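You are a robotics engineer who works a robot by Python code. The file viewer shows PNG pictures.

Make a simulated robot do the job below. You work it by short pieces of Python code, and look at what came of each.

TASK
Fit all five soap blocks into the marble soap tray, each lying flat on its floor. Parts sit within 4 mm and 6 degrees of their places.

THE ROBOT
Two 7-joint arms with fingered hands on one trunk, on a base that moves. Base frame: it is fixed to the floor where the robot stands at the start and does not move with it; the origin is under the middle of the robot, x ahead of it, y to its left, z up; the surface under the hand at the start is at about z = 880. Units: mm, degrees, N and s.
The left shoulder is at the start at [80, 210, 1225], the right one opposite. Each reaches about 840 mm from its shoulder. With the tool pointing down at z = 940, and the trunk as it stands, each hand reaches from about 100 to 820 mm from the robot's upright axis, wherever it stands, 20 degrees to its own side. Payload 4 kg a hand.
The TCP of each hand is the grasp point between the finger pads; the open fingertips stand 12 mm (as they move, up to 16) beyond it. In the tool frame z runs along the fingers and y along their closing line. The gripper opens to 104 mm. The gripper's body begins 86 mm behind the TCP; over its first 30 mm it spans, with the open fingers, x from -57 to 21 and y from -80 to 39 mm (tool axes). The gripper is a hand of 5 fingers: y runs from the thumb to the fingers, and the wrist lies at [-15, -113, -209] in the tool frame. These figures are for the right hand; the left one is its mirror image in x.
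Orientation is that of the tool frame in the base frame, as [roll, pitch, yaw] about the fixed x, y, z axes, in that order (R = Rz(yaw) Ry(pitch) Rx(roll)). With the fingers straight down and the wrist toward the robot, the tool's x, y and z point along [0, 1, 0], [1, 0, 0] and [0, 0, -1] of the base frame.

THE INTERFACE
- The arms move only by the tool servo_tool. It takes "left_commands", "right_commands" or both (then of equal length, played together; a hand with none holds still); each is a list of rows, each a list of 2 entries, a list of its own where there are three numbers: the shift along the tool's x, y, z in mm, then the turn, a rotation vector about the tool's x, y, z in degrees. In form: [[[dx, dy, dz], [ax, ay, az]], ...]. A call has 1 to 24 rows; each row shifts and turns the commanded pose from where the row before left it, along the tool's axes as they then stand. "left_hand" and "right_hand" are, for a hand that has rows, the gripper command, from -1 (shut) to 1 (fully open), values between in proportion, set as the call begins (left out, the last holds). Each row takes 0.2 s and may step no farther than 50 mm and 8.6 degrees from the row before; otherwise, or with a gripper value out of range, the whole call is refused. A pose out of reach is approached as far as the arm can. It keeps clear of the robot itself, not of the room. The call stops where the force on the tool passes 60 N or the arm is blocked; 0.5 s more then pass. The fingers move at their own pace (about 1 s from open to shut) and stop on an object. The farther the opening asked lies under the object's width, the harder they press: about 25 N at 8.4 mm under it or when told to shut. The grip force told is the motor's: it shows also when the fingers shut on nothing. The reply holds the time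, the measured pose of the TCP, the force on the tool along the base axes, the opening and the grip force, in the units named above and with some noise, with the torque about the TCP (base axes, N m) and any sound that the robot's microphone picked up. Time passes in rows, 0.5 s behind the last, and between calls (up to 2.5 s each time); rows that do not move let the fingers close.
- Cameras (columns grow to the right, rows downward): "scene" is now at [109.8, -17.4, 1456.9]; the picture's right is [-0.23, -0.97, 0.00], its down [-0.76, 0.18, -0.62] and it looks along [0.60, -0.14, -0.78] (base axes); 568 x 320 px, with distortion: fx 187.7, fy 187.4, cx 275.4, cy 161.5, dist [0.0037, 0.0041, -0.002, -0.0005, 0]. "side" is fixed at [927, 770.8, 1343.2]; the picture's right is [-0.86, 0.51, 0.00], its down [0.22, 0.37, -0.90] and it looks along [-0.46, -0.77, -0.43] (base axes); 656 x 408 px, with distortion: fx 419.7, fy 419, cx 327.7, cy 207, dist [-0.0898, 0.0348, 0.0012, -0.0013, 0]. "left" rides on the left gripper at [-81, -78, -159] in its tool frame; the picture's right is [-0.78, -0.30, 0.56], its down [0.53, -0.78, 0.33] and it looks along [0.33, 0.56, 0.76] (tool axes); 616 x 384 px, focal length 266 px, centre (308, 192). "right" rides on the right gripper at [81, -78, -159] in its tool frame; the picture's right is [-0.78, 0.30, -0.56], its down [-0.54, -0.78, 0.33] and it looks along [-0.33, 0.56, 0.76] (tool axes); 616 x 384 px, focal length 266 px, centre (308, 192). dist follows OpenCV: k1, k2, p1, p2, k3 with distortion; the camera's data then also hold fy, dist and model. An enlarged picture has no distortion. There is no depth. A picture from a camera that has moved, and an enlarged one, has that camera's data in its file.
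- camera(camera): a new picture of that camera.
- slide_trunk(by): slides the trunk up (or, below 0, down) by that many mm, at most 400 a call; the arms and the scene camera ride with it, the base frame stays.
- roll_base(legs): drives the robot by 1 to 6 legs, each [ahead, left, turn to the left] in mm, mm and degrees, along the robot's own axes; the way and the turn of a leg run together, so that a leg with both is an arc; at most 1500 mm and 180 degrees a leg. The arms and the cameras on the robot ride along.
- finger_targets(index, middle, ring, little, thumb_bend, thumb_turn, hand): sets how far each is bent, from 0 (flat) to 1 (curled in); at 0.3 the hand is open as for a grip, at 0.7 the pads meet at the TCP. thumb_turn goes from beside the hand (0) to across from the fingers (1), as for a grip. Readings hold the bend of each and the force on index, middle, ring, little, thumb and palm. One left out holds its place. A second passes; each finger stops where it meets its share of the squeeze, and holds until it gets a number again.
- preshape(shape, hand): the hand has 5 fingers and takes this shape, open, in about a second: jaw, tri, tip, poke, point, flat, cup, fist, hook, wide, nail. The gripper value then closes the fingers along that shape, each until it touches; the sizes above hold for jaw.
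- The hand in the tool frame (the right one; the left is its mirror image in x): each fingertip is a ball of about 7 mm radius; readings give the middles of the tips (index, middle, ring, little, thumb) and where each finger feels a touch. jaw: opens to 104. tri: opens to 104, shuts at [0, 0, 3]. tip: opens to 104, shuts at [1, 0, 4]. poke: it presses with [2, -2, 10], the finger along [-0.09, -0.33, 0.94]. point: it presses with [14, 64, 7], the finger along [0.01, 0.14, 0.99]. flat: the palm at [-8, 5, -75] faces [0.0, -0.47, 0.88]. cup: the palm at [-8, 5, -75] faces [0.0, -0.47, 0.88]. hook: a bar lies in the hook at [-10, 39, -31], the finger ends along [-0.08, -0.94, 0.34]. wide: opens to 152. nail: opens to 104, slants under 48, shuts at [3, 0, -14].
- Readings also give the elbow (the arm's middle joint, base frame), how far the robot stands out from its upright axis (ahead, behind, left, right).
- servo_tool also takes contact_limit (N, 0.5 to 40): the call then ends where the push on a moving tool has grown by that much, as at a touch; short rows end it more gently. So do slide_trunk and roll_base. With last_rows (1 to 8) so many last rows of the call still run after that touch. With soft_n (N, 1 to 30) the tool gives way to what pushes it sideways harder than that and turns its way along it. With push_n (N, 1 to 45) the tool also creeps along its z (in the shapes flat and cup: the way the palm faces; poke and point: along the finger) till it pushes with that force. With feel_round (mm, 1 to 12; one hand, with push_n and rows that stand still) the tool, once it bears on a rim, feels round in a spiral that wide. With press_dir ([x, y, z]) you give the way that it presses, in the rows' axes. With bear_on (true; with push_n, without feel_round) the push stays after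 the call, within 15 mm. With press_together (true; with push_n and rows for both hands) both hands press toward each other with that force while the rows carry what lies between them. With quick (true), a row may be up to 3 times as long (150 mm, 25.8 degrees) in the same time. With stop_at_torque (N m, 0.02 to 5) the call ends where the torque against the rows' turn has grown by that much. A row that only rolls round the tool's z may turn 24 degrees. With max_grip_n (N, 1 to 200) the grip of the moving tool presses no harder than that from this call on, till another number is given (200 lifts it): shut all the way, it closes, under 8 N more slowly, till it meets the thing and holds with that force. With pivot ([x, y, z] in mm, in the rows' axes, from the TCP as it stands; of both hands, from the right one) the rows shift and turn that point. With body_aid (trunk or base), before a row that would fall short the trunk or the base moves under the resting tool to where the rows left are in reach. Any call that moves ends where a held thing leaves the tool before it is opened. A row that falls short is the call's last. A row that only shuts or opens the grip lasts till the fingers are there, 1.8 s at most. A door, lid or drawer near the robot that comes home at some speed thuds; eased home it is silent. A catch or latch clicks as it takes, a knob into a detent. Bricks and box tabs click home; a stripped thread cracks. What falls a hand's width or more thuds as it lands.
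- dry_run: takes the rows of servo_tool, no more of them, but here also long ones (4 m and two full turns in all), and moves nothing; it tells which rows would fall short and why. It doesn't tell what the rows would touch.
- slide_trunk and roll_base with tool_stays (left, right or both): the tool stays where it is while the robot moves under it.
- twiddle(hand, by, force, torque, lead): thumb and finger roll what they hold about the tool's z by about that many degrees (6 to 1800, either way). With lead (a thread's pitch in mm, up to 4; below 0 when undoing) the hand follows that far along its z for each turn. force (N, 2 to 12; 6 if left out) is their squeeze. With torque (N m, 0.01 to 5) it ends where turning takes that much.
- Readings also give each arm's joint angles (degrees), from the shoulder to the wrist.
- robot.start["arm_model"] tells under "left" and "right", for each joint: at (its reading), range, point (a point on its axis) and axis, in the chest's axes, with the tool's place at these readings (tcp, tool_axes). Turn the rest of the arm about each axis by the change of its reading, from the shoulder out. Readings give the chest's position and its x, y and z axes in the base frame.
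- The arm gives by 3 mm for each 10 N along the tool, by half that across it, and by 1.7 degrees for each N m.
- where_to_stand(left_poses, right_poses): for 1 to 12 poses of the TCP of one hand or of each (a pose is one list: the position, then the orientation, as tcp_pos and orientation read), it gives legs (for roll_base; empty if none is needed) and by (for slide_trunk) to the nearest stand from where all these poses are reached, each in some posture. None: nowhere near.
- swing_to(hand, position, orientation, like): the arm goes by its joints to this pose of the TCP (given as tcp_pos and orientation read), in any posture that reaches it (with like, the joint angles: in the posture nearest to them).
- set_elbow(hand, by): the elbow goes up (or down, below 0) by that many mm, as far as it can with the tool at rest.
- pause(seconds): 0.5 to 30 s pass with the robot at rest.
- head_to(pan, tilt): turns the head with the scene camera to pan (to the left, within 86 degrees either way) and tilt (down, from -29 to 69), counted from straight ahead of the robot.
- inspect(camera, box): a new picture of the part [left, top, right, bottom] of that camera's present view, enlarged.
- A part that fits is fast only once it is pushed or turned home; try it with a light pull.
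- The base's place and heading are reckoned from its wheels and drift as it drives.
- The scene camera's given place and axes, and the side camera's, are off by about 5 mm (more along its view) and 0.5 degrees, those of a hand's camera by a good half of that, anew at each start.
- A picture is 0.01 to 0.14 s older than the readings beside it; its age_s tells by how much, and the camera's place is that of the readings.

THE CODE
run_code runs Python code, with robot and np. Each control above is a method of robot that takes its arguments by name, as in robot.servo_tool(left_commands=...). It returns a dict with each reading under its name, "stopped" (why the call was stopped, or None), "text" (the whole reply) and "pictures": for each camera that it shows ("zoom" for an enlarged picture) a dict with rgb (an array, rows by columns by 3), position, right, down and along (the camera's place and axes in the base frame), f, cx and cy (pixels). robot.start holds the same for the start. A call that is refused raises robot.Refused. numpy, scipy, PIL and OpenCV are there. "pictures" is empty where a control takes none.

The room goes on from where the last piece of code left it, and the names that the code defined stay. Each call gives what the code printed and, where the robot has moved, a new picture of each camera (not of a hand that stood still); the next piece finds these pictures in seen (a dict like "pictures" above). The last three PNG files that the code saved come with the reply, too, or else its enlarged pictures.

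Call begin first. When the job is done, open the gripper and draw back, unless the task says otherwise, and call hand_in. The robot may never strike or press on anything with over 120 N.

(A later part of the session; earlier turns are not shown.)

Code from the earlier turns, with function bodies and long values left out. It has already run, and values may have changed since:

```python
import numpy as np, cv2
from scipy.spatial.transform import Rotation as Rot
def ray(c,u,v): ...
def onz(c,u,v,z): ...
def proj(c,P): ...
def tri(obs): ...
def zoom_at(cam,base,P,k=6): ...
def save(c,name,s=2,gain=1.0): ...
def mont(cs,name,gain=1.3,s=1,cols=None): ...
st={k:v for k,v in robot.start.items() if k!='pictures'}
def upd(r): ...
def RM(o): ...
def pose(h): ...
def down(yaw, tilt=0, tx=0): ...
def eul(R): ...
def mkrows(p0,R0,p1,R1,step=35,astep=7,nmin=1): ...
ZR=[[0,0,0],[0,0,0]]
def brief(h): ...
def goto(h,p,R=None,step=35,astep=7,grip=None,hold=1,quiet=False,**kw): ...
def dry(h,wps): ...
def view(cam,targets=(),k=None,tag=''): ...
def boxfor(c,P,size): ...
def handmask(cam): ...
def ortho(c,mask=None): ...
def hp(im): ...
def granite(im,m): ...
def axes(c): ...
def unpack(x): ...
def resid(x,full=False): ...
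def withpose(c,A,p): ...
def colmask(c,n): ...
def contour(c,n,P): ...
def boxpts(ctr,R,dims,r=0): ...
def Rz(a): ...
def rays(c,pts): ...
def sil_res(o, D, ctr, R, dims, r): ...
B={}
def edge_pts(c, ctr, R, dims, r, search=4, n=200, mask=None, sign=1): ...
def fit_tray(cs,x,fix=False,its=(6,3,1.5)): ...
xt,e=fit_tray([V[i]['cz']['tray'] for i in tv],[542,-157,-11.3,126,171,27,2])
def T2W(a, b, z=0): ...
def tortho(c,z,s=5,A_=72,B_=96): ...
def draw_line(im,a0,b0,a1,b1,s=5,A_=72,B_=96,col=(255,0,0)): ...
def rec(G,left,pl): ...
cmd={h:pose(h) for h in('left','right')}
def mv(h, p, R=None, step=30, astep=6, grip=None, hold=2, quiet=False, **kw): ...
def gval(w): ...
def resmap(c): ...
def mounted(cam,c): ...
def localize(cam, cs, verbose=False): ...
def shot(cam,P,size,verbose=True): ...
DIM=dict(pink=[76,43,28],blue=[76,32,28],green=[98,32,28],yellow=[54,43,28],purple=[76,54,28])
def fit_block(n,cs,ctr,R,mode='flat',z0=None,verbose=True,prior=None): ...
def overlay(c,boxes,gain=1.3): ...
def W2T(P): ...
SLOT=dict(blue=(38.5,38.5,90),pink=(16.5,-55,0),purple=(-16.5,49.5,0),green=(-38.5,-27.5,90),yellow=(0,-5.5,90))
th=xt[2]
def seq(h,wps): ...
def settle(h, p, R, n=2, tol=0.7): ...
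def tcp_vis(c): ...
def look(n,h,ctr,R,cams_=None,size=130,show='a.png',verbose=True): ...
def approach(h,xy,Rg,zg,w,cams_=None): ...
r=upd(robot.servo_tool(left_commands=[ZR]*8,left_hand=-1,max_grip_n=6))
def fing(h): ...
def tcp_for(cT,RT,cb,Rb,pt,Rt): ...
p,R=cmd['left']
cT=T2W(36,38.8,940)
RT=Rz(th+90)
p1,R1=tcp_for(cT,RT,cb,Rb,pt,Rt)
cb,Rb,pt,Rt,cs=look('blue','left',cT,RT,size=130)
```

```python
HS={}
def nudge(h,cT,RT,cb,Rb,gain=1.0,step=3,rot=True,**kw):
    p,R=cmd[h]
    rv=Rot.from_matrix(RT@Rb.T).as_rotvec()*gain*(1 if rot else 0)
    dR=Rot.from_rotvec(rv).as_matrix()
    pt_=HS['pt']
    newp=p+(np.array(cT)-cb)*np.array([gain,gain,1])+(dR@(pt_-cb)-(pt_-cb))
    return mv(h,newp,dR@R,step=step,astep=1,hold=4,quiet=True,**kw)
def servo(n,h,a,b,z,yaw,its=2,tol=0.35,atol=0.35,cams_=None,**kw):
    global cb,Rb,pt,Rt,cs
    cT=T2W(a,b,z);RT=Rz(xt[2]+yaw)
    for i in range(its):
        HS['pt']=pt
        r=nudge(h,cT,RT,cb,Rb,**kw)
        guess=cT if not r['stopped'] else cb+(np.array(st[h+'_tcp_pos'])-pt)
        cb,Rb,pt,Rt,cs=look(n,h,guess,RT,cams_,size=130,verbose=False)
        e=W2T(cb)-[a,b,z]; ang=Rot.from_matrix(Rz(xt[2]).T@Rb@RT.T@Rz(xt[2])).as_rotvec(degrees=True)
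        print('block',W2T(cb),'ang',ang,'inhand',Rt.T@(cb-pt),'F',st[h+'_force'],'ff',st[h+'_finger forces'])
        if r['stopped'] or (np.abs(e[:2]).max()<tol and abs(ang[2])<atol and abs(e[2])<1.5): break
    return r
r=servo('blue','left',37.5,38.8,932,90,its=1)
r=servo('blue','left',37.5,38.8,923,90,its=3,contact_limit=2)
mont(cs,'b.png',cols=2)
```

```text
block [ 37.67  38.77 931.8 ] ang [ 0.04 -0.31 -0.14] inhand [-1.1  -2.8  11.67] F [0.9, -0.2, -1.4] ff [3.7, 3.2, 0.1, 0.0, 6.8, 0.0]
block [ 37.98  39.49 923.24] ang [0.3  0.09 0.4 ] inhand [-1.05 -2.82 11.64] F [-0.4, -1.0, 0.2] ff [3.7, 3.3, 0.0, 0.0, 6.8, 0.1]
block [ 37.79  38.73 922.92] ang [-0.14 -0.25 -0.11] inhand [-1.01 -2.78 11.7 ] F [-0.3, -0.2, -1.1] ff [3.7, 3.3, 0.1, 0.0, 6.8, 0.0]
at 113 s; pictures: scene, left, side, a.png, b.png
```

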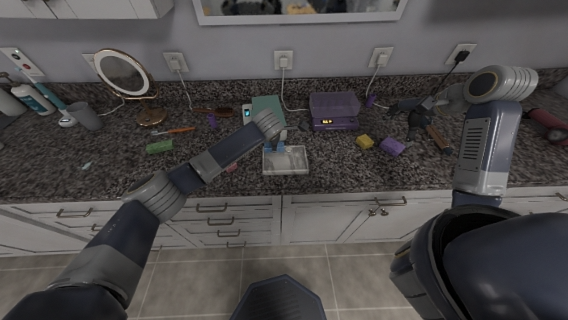

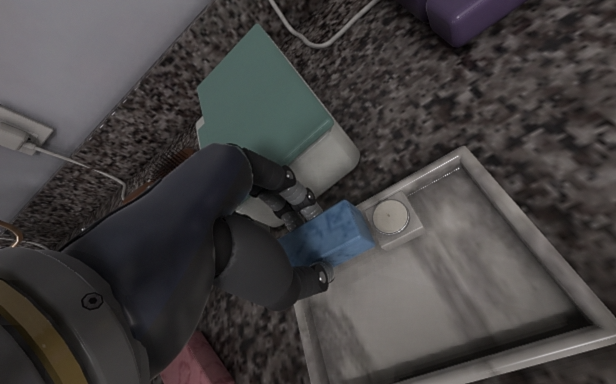

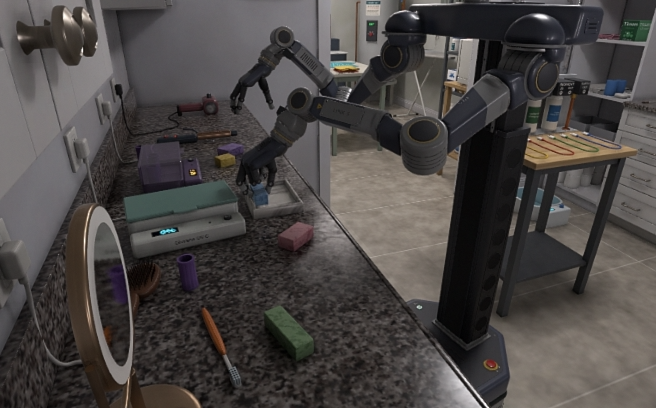

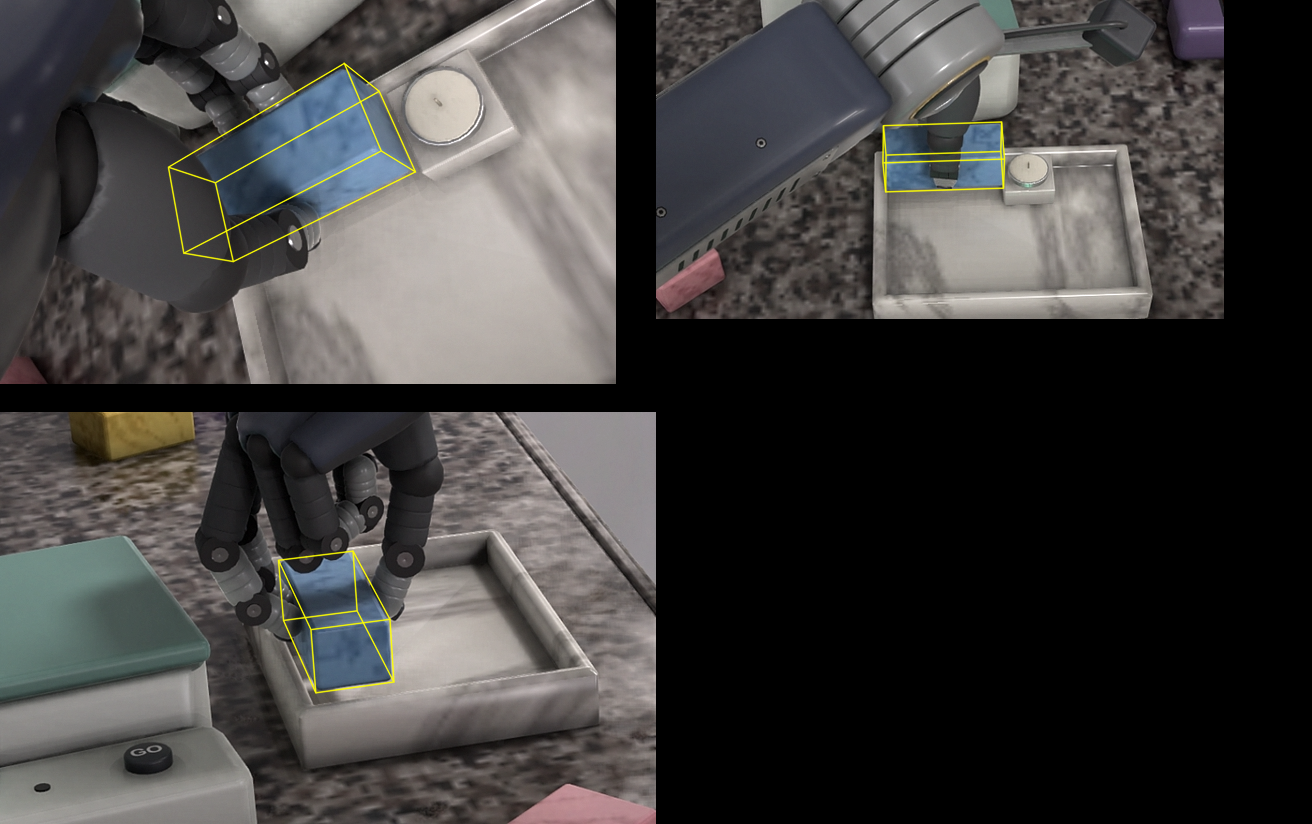

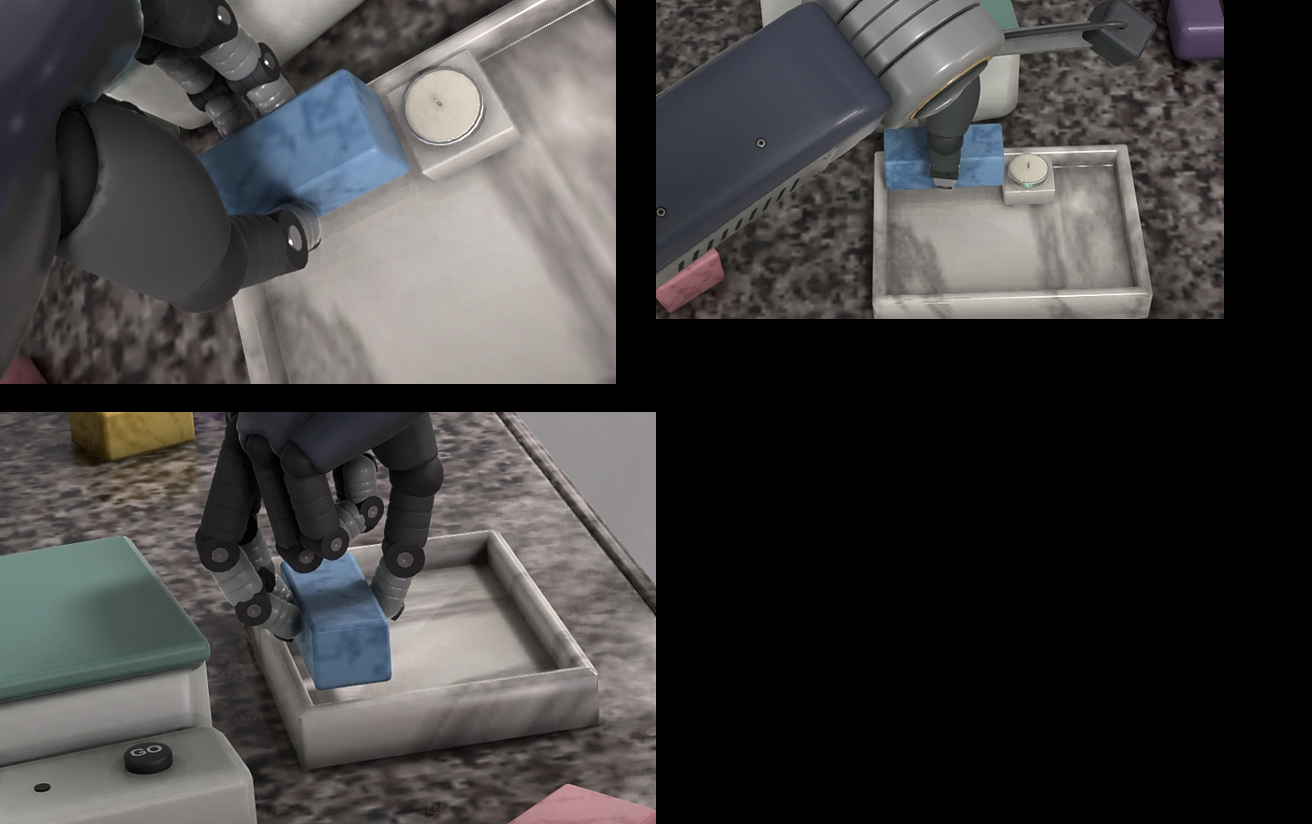

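```python
for zz in (919,915,911):
    r=servo('blue','left',37.8,38.7,zz,90,its=1,contact_limit=2,gain=0.6,step=1.5)
    if r['stopped']: break
mont(cs,'b.png',cols=2)
```

```text
block [ 36.58  38.45 918.43] ang [-0.1   0.27 -0.14] inhand [-0.97 -2.75 11.77] F [-0.1, -0.3, -0.4] ff [3.7, 3.1, 0.0, 0.0, 6.8, 0.0]
block [ 37.49  37.76 916.57] ang [ 0.09 -0.07 -0.15] inhand [-1.05 -2.84 11.49] F [-0.4, 0.5, -0.9] ff [3.7, 3.2, 0.1, 0.1, 6.8, 0.1]
block [ 38.25  38.82 909.8 ] ang [-1.18 -1.09  0.82] inhand [-0.96 -3.01 11.49] F [0.2, 0.7, -0.5] ff [3.9, 2.8, 0.1, 0.1, 6.7, 0.1]
at 118 s; pictures: scene, left, side, a.png, b.png
```

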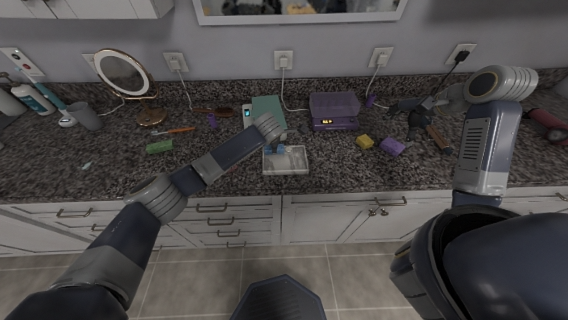

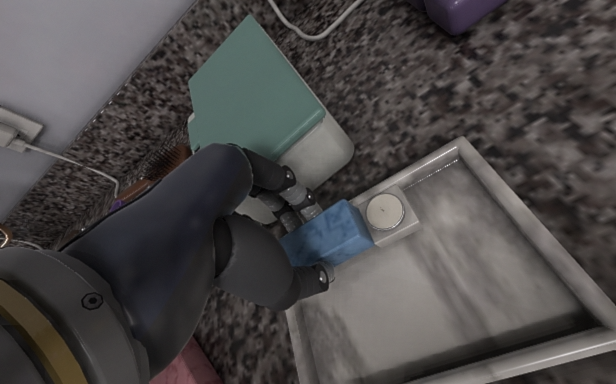

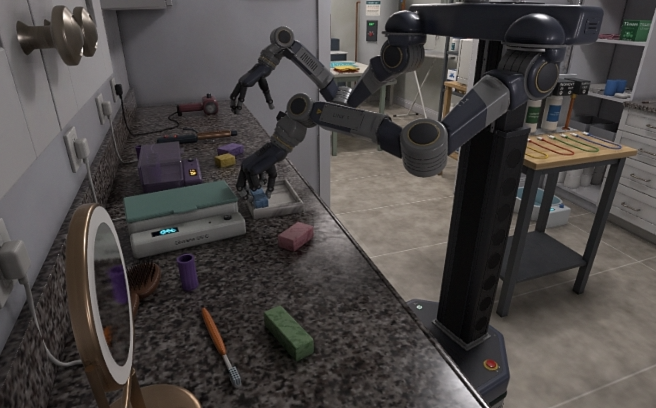

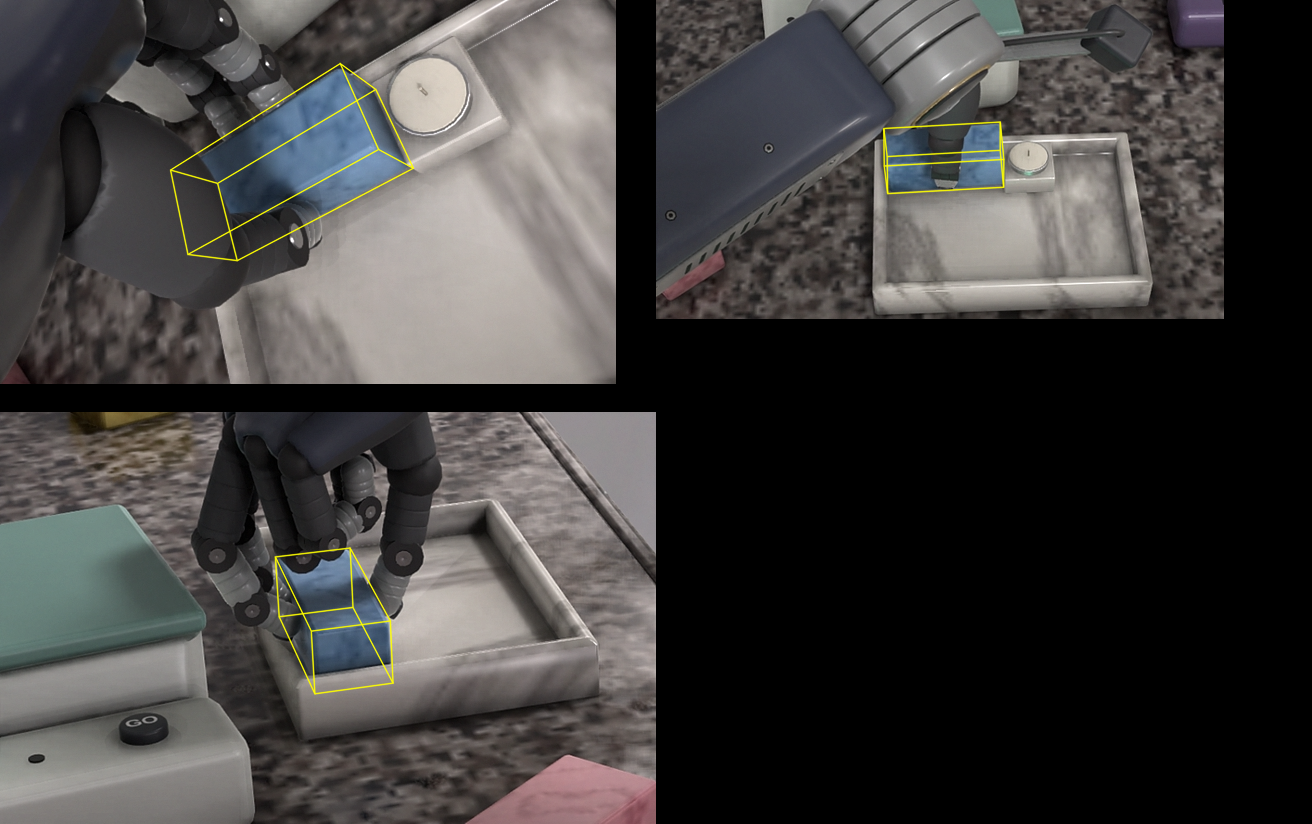

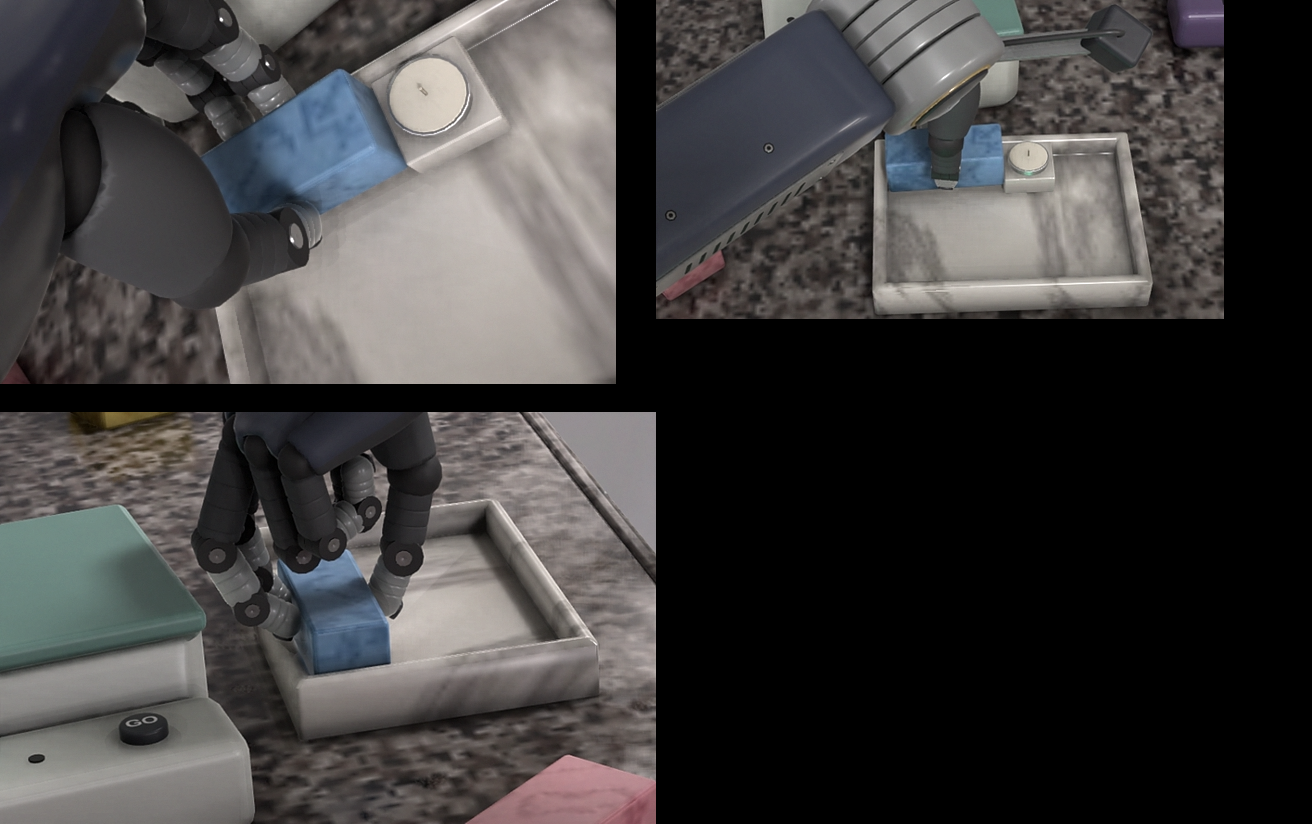

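```python
p,R=cmd['left']
r=mv('left',p+[0,0,-9],step=1,contact_limit=2,hold=2); fing('left')
cb,Rb,pt,Rt,cs=look('blue','left',T2W(38,38.6,904),Rz(th+90))
upd(robot.pause(seconds=1));brief('left')
mont(cs,'b.png',cols=2)
```

```text
left pos [592.6, -123.2, 918.2] ori [178.1, 1.2, 79.9] F [-0.4, -0.6, 0.2] w 25.9 gf 6.3 stop stopped in row 7 (left hand): the force on the tool changed by as much as was asked; the commanded pose now lies on the row's line, as far along as the tool got
  ff [5.1, 2.5, 0.0, 0.0, 6.9, 0.0] touch [[-9.1, 15.4, 6.6], [9.0, 13.5, 3.0], None, None, [-0.3, -17.8, 3.3]] w 25.9
blue ctr [ 588.84 -123.94  905.99] rpy [-1.84  2.81 78.29] [('left', 62, 123, -0.07), ('scene', 16, 48, -0.24), ('side', 29, 87, -0.07)]
 tcp [ 591.74 -122.7   918.12] [178.1    1.27  79.95] cmd [ 592.6 -123.2  918.2] [178.1   1.2  79.9]
 in hand [-1.46 -3.04 12.07] [-179.9    -1.59    1.61]  in tray [ 38.5   38.25 905.99] yaw 89.84
left pos [592.7, -123.2, 918.2] ori [178.1, 1.2, 79.9] F [-1.6, -0.2, 0.7] w 25.9 gf 5.7 stop None
at 121 s; pictures: scene, left, side, a.png, b.png
```

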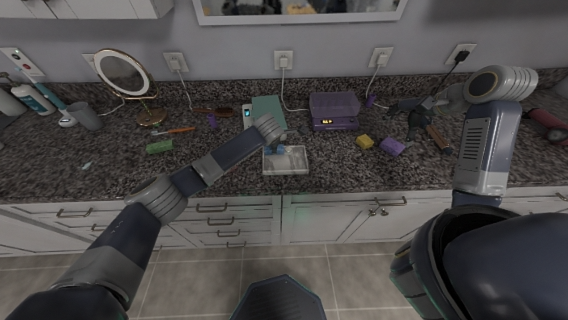

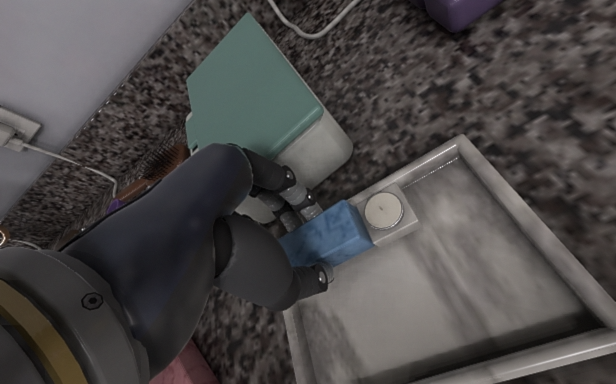

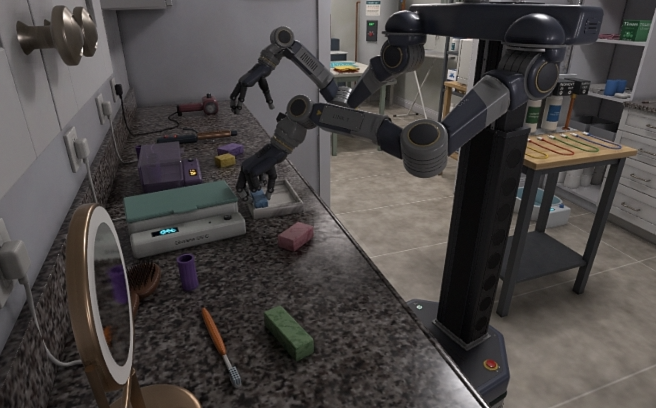

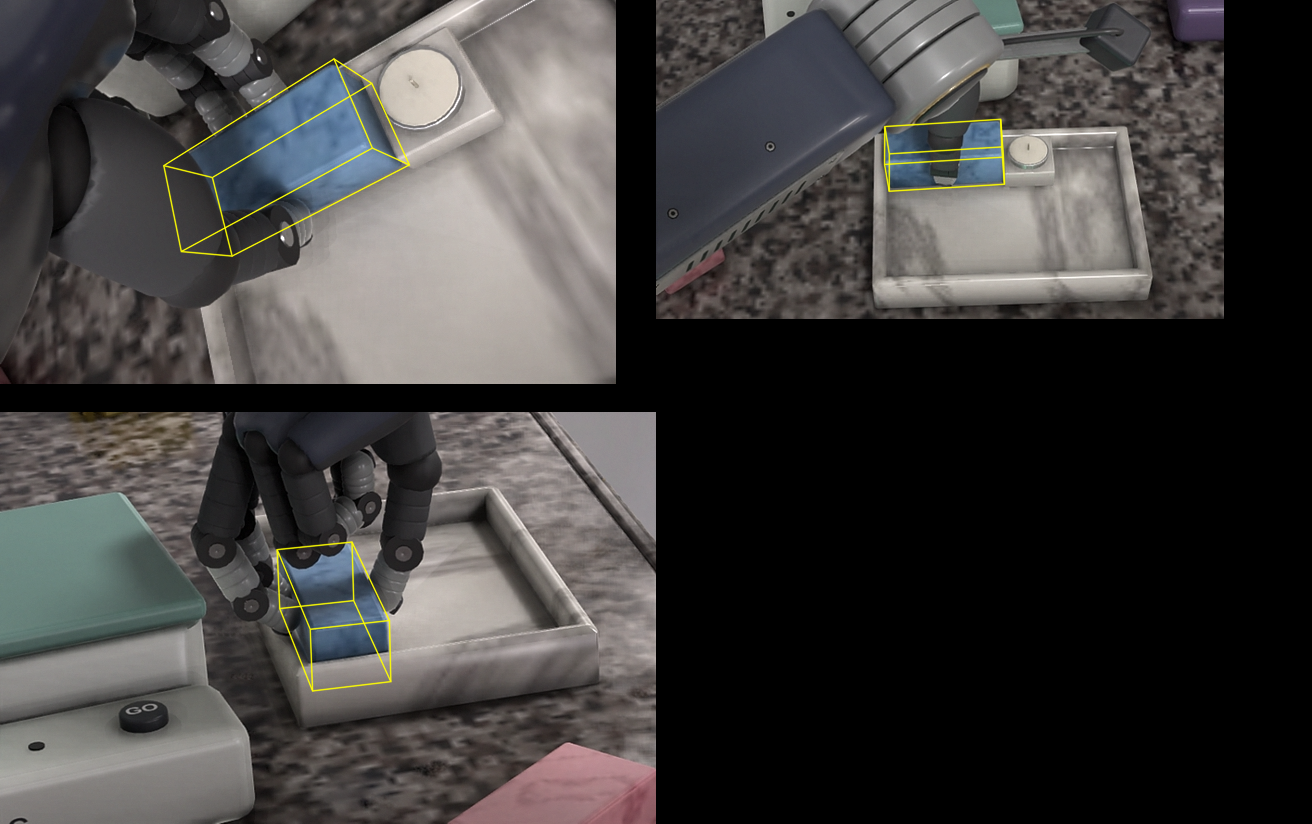

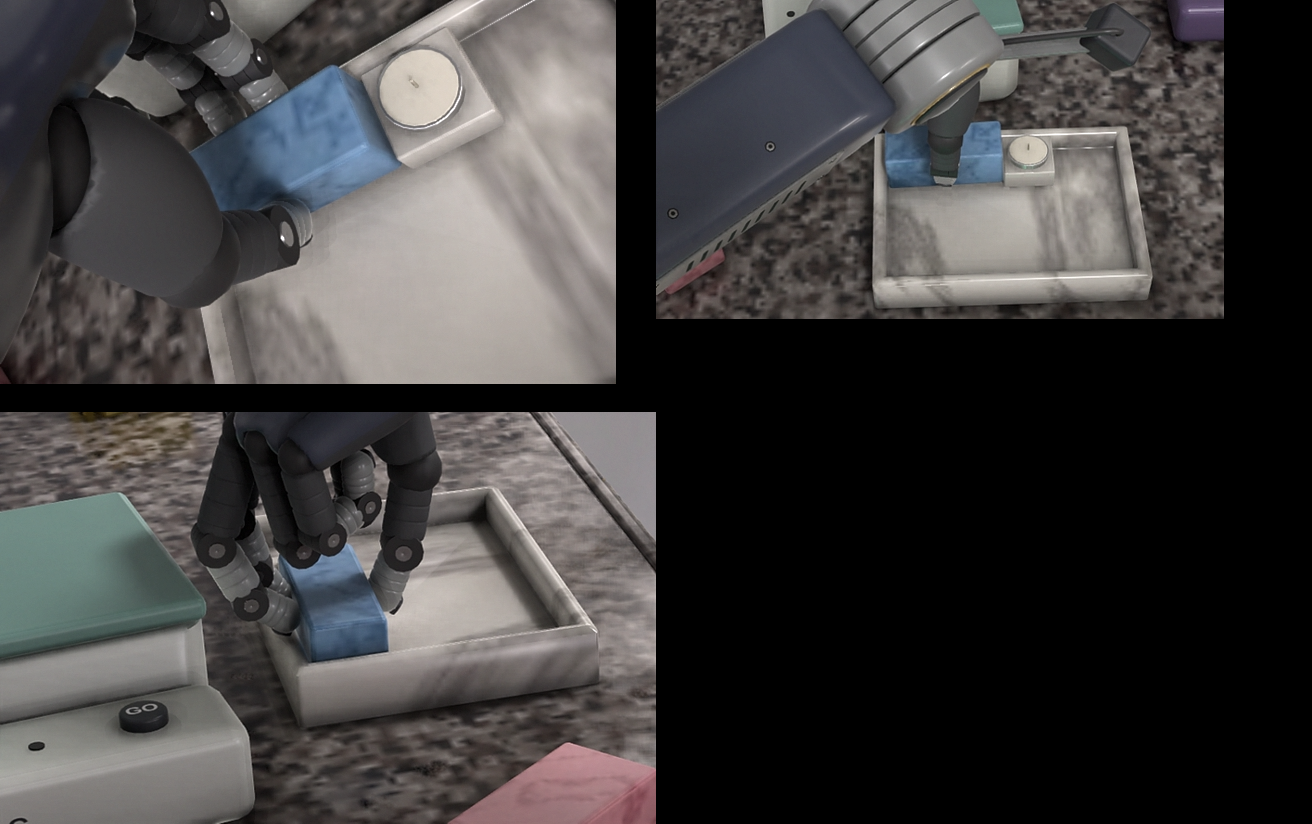

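```python
p,R=cmd['left']
mv('left',p+[0,0,0.5],grip=gval(38),hold=5); fing('left')
mv('left',p+[0,0,25],step=4,hold=0,contact_limit=4); mv('left',p+[-15,0,60],step=10,hold=0)
mv('left',[545,-60,1000],down(60),hold=3)
def check(h,items,cams_=None,name='a.png'):
    global xt
    cs=[shot(c,[xt[0],xt[1],900],210,False) for c in (cams_ or (h,'scene','side'))]
    out={}
    for n in items:
        a,b,y=SLOT[n]
        c_,R_=fit_block(n,cs,T2W(a,b,903),Rz(xt[2]+y),'free',verbose=False)
        print(n,'in tray',W2T(c_),'vs',(a,b),'ang',Rot.from_matrix(Rz(xt[2]).T@R_@Rz(-y)).as_rotvec(degrees=True)); out[n]=(c_,R_,DIM[n])
    x2,e=fit_tray(cs,xt,fix=True,its=(3,1.5)); print('tray',x2[:3],'moved',x2[:3]-xt[:3],round(e,2))
    mont(cs,name,1.2,cols=2)
    return cs,out
cs,out=check('left',['blue'])
```

```text
left pos [592.1, -122.8, 918.4] ori [178.2, 1.2, 79.9] F [-0.3, 0.2, -0.8] w 37.8 gf 0.0 stop None
  ff [0.0, 0.0, 0.0, 0.0, 0.0, 0.0] touch [[-9.3, 15.3, 4.9], [10.0, 13.9, 2.5], None, None, [0.3, -18.5, 3.0]] w 37.8
left pos [592.6, -124.0, 941.9] ori [178.1, 1.2, 79.9] F [-0.8, 0.2, -0.3] w 37.8 gf 0.1 stop None
left pos [575.6, -123.1, 978.0] ori [178.1, 1.2, 79.9] F [0.0, 0.1, 0.3] w 37.8 gf 0.0 stop None
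left pos [546.5, -62.3, 999.0] ori [-179.9, 0.1, 60.3] F [-0.8, 0.1, -0.5] w 37.8 gf 0.0 stop None
blue in tray [ 37.9   38.68 904.21] vs (38.5, 38.5) ang [-0.54 -2.14 -1.15]
tray [ 543.41 -153.62  -11.58] moved [-0.05  0.1  -0.03] 0.12
at 128 s; pictures: scene, left, side, a.png
```

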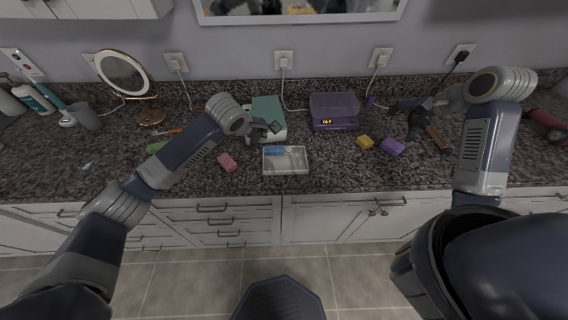

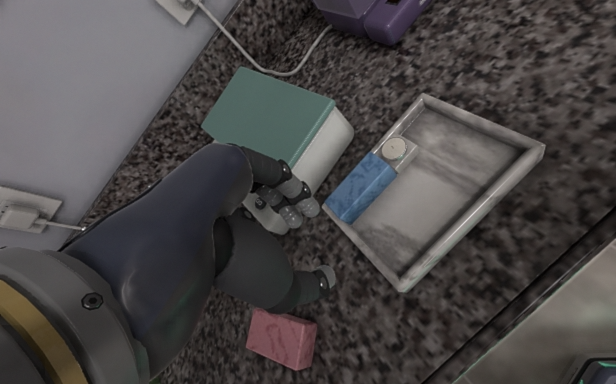

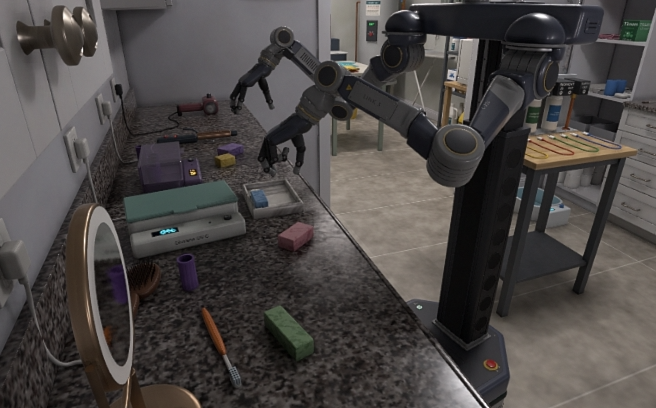

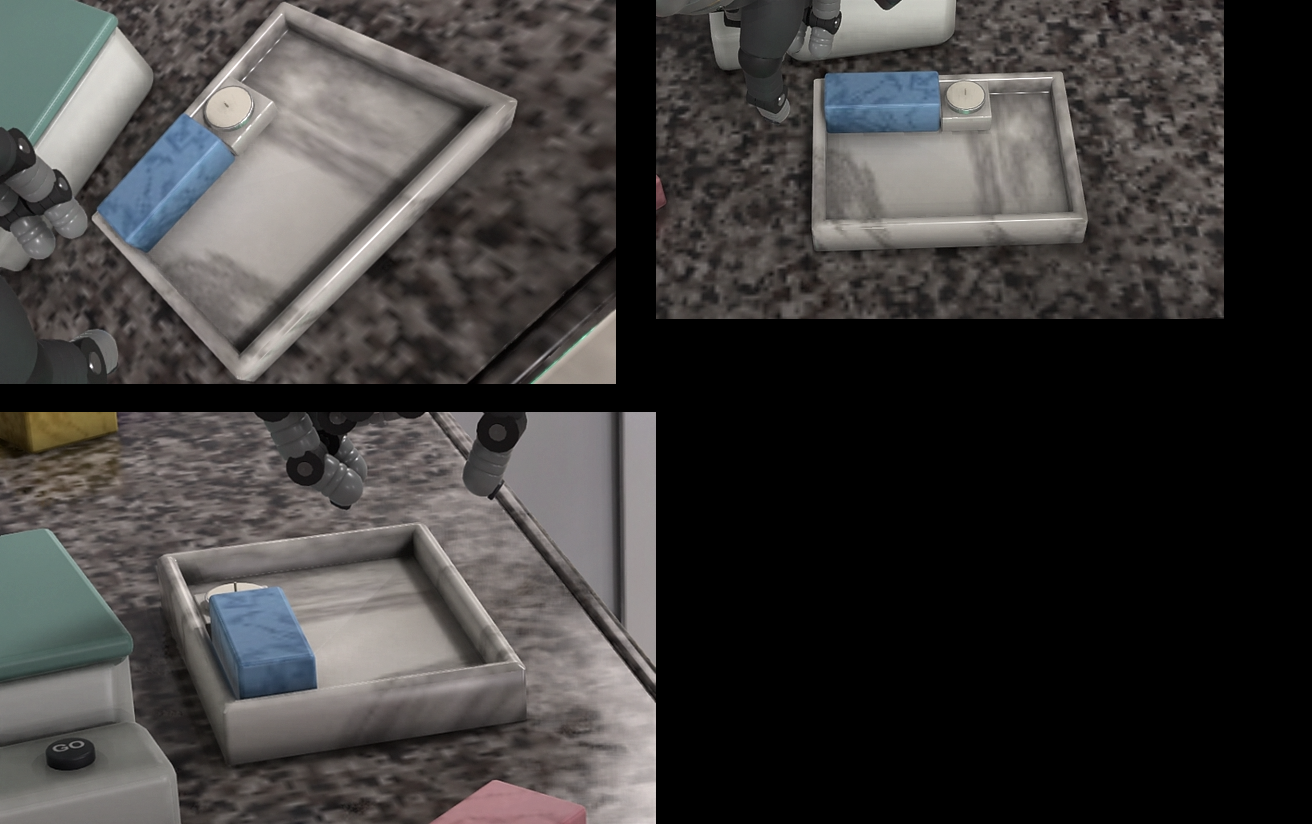

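```python
ZF=889.3
def flatfit(n,cs,z0=None):
    a,b,y=SLOT[n]
    c_,R_=fit_block(n,cs,T2W(a,b,903),Rz(xt[2]+y),'flat',z0=z0 or ZF,verbose=False)
    print(n,'flat',W2T(c_)[:2],'vs',(a,b),'yaw',round((eul(R_)[2]-xt[2]-y+90)%180-90,2)); return c_,R_
for c in cs: flatfit('blue',[c])
Rp=down(th+90,-1.5)
mv('left',T2W(35,38.5,965),Rp,grip=gval(4),hold=3)
mv('left',T2W(35,38.5,937),Rp,step=8,hold=3)
r=mv('left',T2W(35,38.5,922),Rp,step=1,contact_limit=2.5)
upd(robot.pause(seconds=0.6));brief('left');print(st['left_finger forces'],st['left_fingertips'])
cs=[shot(c,T2W(38,38,915),130,False) for c in('left','scene','side')]
p,R=tcp_vis(cs[0]);print(W2T(p))
mont(cs,'a.png',cols=2)
```

```text
blue flat [38.5 38.9] vs (38.5, 38.5) yaw -0.84
blue flat [39.24 38.93] vs (38.5, 38.5) yaw -0.95
blue flat [37.33 35.9 ] vs (38.5, 38.5) yaw -0.94
left pos [583.7, -122.2, 964.9] ori [178.5, 0.1, 78.3] F [-0.4, -0.6, 1.1] w 5.7 gf 0.1 stop None
left pos [582.6, -122.6, 936.5] ori [178.7, 0.0, 78.7] F [0.3, -0.6, 0.3] w 2.6 gf 0.1 stop None
left pos [583.6, -123.3, 932.6] ori [178.7, 0.0, 78.7] F [-0.3, -0.3, 0.0] w 2.8 gf 0.0 stop stopped in row 8 (left hand): the force on the tool changed by as much as was asked; the commanded pose now lies on the row's line, as far along as the tool got
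left pos [583.7, -123.3, 932.6] ori [178.6, 0.0, 78.7] F [0.2, -0.1, -0.2] w 2.8 gf 0.0 stop None
[0.1, 0.0, 0.1, 0.0, 0.0, 0.1] [[-9.5, 8.7, 4.2], [8.8, 8.5, 4.1], [25.3, -6.9, -54.8], [35.3, -9.4, -61.8], [0.3, -9.8, 2.4]]
[ 33.14  38.58 932.55]
at 134 s; pictures: scene, left, side, a.png
```

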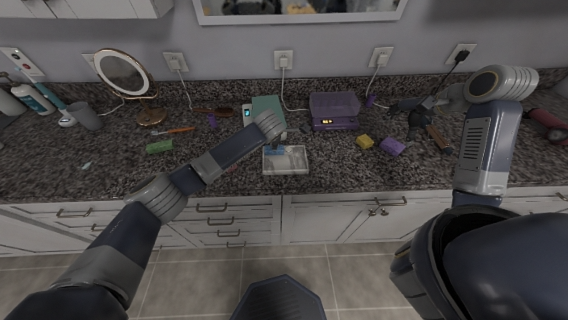

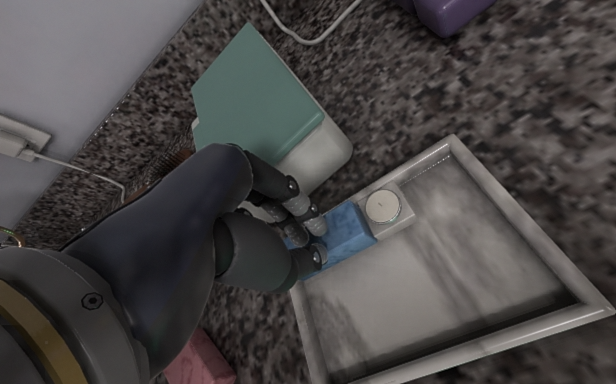

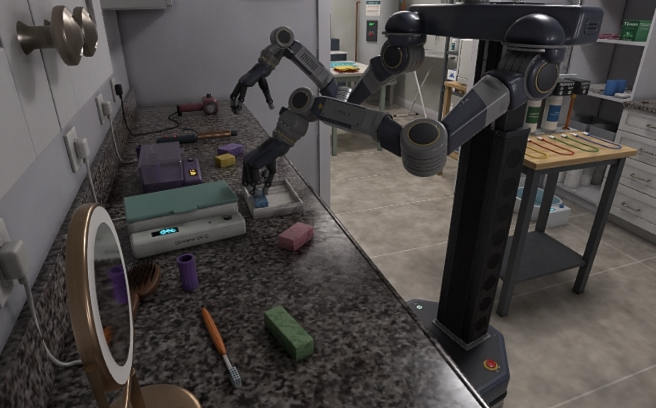

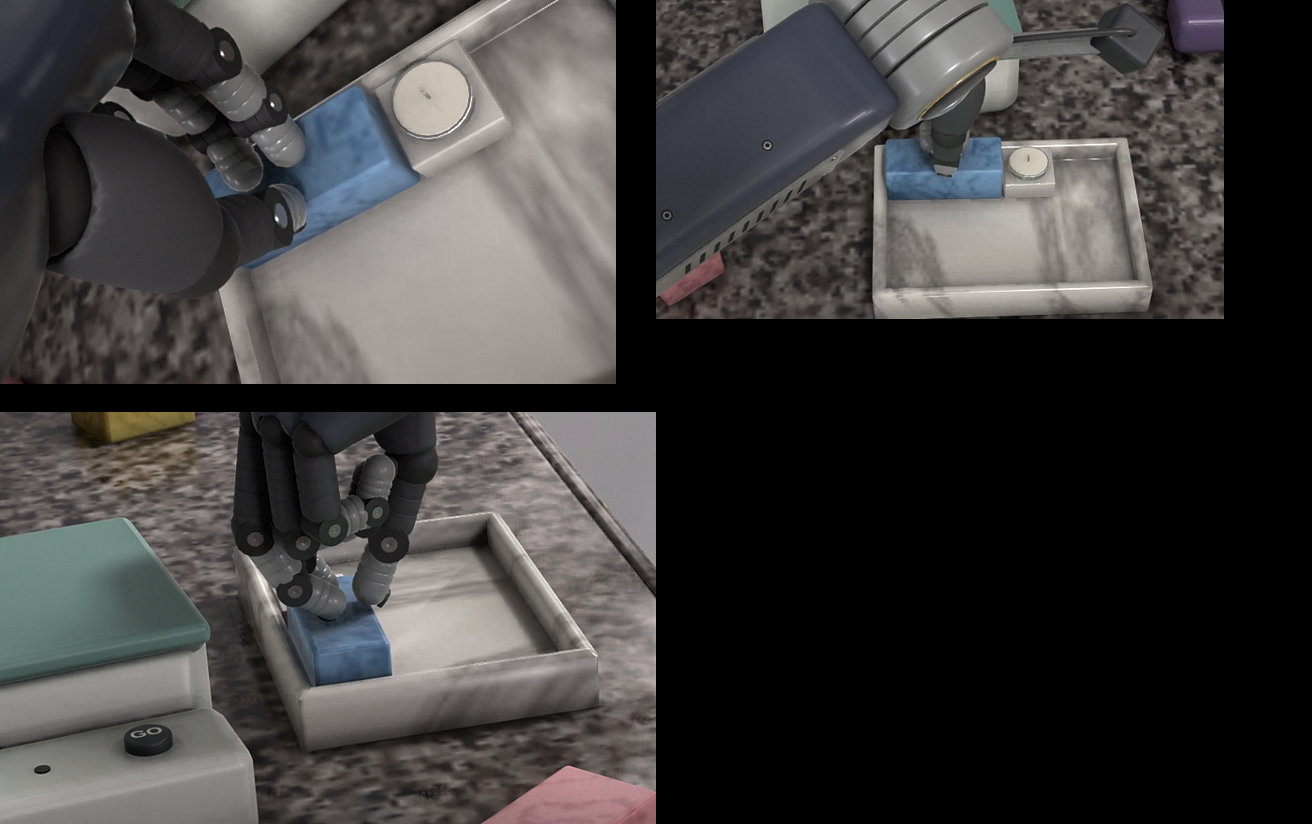

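```python
ea=Rz(th)@np.array([1,0,0.]);eb=Rz(th)@np.array([0,1,0.])
def Ft(h): return (Rz(xt[2]).T@np.array(st[h+'_force'])).round(1)
def press(h,N=2.0,dz=0.7,n=8):
    for i in range(n):
        mv(h,cmd[h][0]+[0,0,-dz],hold=4,quiet=True)
        ff=st[h+'_finger forces']; print(W2T(st[h+'_tcp_pos']),Ft(h),ff)
        if sum(ff)>N: return True
    return False
mv('left',cmd['left'][0]+ea*3,hold=2,quiet=True)
ok=press('left',2.0)
if ok:
    for i in range(4):
        mv('left',cmd['left'][0]+ea*1.0,hold=4,quiet=True); print(W2T(st['left_tcp_pos']),Ft('left'),st['left_finger forces'])
        if Ft('left')[0]<-3: break
mv('left',cmd['left'][0]+[0,0,8],step=2,hold=0,quiet=True);mv('left',cmd['left'][0]+[-10,0,40],step=10,hold=0,quiet=True)
mv('left',[545,-80,1000],down(60),grip=gval(60),hold=3)
cs,out=check('left',['blue'])
for c in cs: flatfit('blue',[c])
```

```text
[ 36.9   38.89 931.  ] [ 0.4 -0.7  1.5] [1.0, 0.2, 0.0, 0.1, 0.0, 0.1]
[ 37.31  39.38 931.6 ] [0.3 0.3 3.8] [2.6, 0.4, 0.1, 0.0, 0.0, 0.0]
[ 36.41  38.79 931.4 ] [-2.9  0.3  2.4] [0.0, 0.0, 0.0, 0.0, 4.0, 0.0]
[ 36.85  38.16 931.8 ] [-1.8  0.8  5.1] [2.5, 1.5, 0.1, 0.1, 1.2, 0.1]
[ 37.28  38.55 932.  ] [-1.8 -0.5  4.2] [1.9, 0.5, 0.0, 0.0, 3.0, 0.0]
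[ 40.07  37.39 933.  ] [-2.  -0.1  4.4] [2.0, 0.4, 0.1, 0.1, 3.3, 0.0]
left pos [545.0, -78.4, 999.9] ori [179.7, -0.1, 59.8] F [0.9, 0.1, -0.8] w 58.7 gf 0.0 stop None
blue in tray [ 39.12  38.27 904.36] vs (38.5, 38.5) ang [-0.27 -1.32 -0.24]
tray [ 543.48 -153.6   -11.59] moved [ 0.02  0.11 -0.05] 0.16
blue flat [39.73 38.58] vs (38.5, 38.5) yaw -0.11
blue flat [40.74 38.56] vs (38.5, 38.5) yaw -0.14
blue flat [38.53 35.56] vs (38.5, 38.5) yaw -0.26
at 146 s; pictures: scene, left, side, a.png
```

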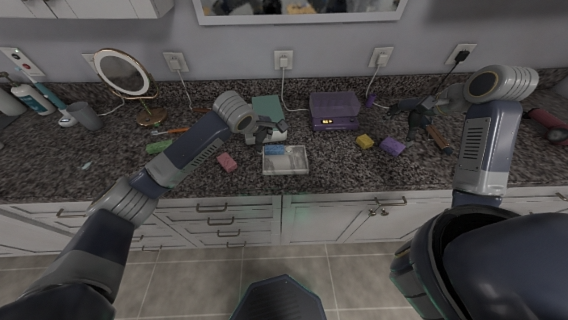

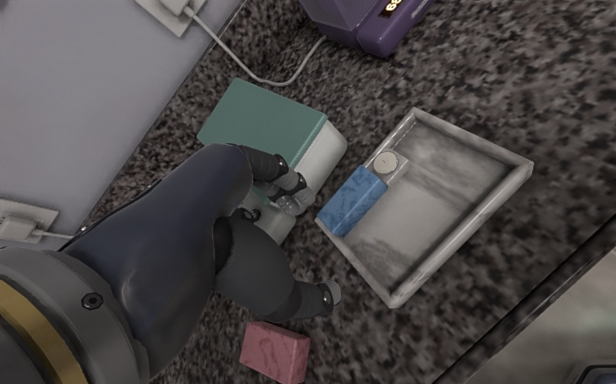

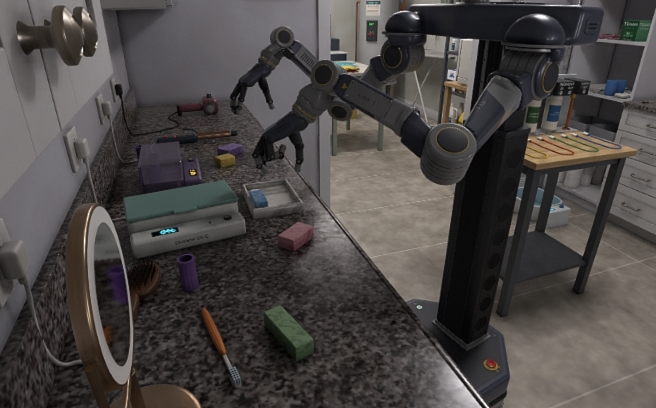

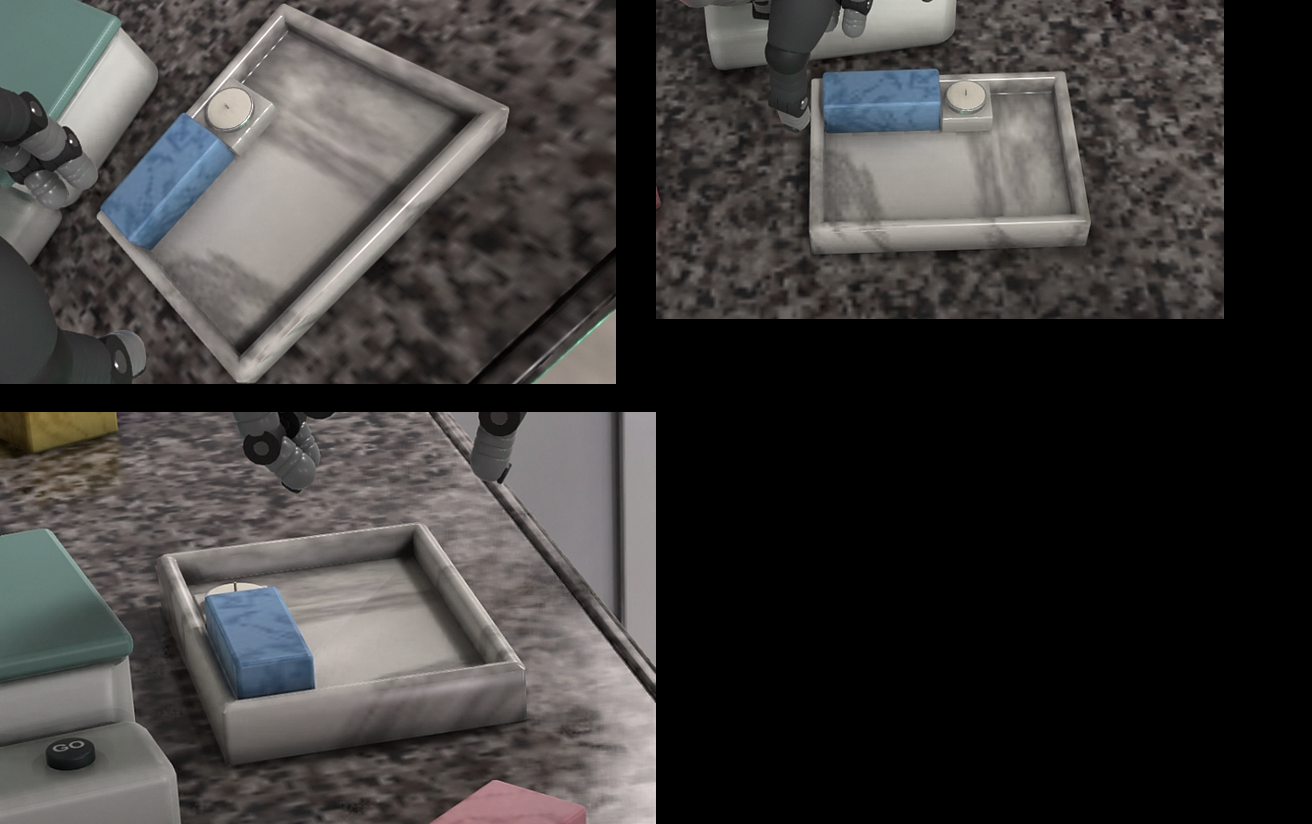

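```python
ZF=890.3
def approach(h,xy,Rg,zg,w):
    P=np.array([xy[0],xy[1],0.])
    mv(h,P+[0,0,960],Rg,grip=gval(w),hold=2,quiet=True)
    mv(h,P+[0,0,930],Rg,step=10,hold=4,quiet=True)
    c=shot(h,P+[0,0,900],130,False); p,R=tcp_vis(c)
    print('off',p-cmd[h][0],Rot.from_matrix(R@cmd[h][1].T).as_rotvec(degrees=True))
    cmd[h]=(p,R)
    mv(h,P+[0,0,926],Rg,hold=1,quiet=True)
    r=mv(h,P+[0,0,zg+2],Rg,step=4,contact_limit=4,hold=3,quiet=True)
    for i in range(3):
        c=shot(h,P+[0,0,900],130,False); p,R=tcp_vis(c); print('tcp',p,eul(R))
        e=P+[0,0,zg]-p
        if abs(e[2])<0.7 and np.abs(e[:2]).max()<1.5: break
        mv(h,cmd[h][0]+e*0.8,hold=4,quiet=True)
def grab(n,h,ctr,R,N=6):
    global cb,Rb,pt,Rt,cs
    upd(robot.servo_tool(**{h+'_commands':[ZR]*8,h+'_hand':-1},max_grip_n=N)); fing(h)
    p,_=cmd[h]
    mv(h,p+[0,0,7],step=2,hold=4); fing(h)
    cb,Rb,pt,Rt,cs=look(n,h,np.array(ctr)+[0,0,6],R,size=120)
mv('left',[570,40,990],down(35),hold=0,quiet=True)
approach('left',B['pink'][:2],down(27.6,-1.5),904,62)
grab('pink','left',[581.5,63.2,893],Rz(27.6),6.5)
```

```text
off [0.02 0.35 0.06] [-0.21 -0.05 -0.12]
tcp [581.53  62.11 905.01] [178.76  -0.21  27.47]
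tcp [581.56  63.82 904.39] [178.72  -0.15  27.46]
  ff [2.8, 2.9, 0.0, 0.0, 6.0, 0.0] touch [[-9.1, 20.4, 3.8], [7.8, 20.0, 4.0], None, None, [0.2, -21.9, 2.6]] w 38.4
left pos [580.2, 64.4, 910.6] ori [178.7, -0.2, 27.5] F [-0.7, -0.6, -0.3] w 38.3 gf 7.1 stop None
  ff [2.8, 2.9, 0.0, 0.0, 5.8, 0.0] touch [[-8.5, 20.5, 4.1], [8.5, 19.8, 3.8], None, None, [0.2, -21.4, 2.9]] w 38.3
pink ctr [579.88  64.99 899.37] rpy [-1.21  0.47 27.84] [('left', 105, 150, -0.03), ('scene', 55, 78, -0.09), ('side', 66, 228, -0.01)]
 tcp [581.39  63.42 911.11] [178.75  -0.18  27.46] cmd [581.39  64.09 912.19] [178.5   0.   27.6]
 in hand [-0.65 -2.35 11.68] [-179.96   -0.63   -0.39]  in tray [ -8.09 221.57 899.37] yaw 39.38
at 158 s; pictures: scene, left, side, a.png
```

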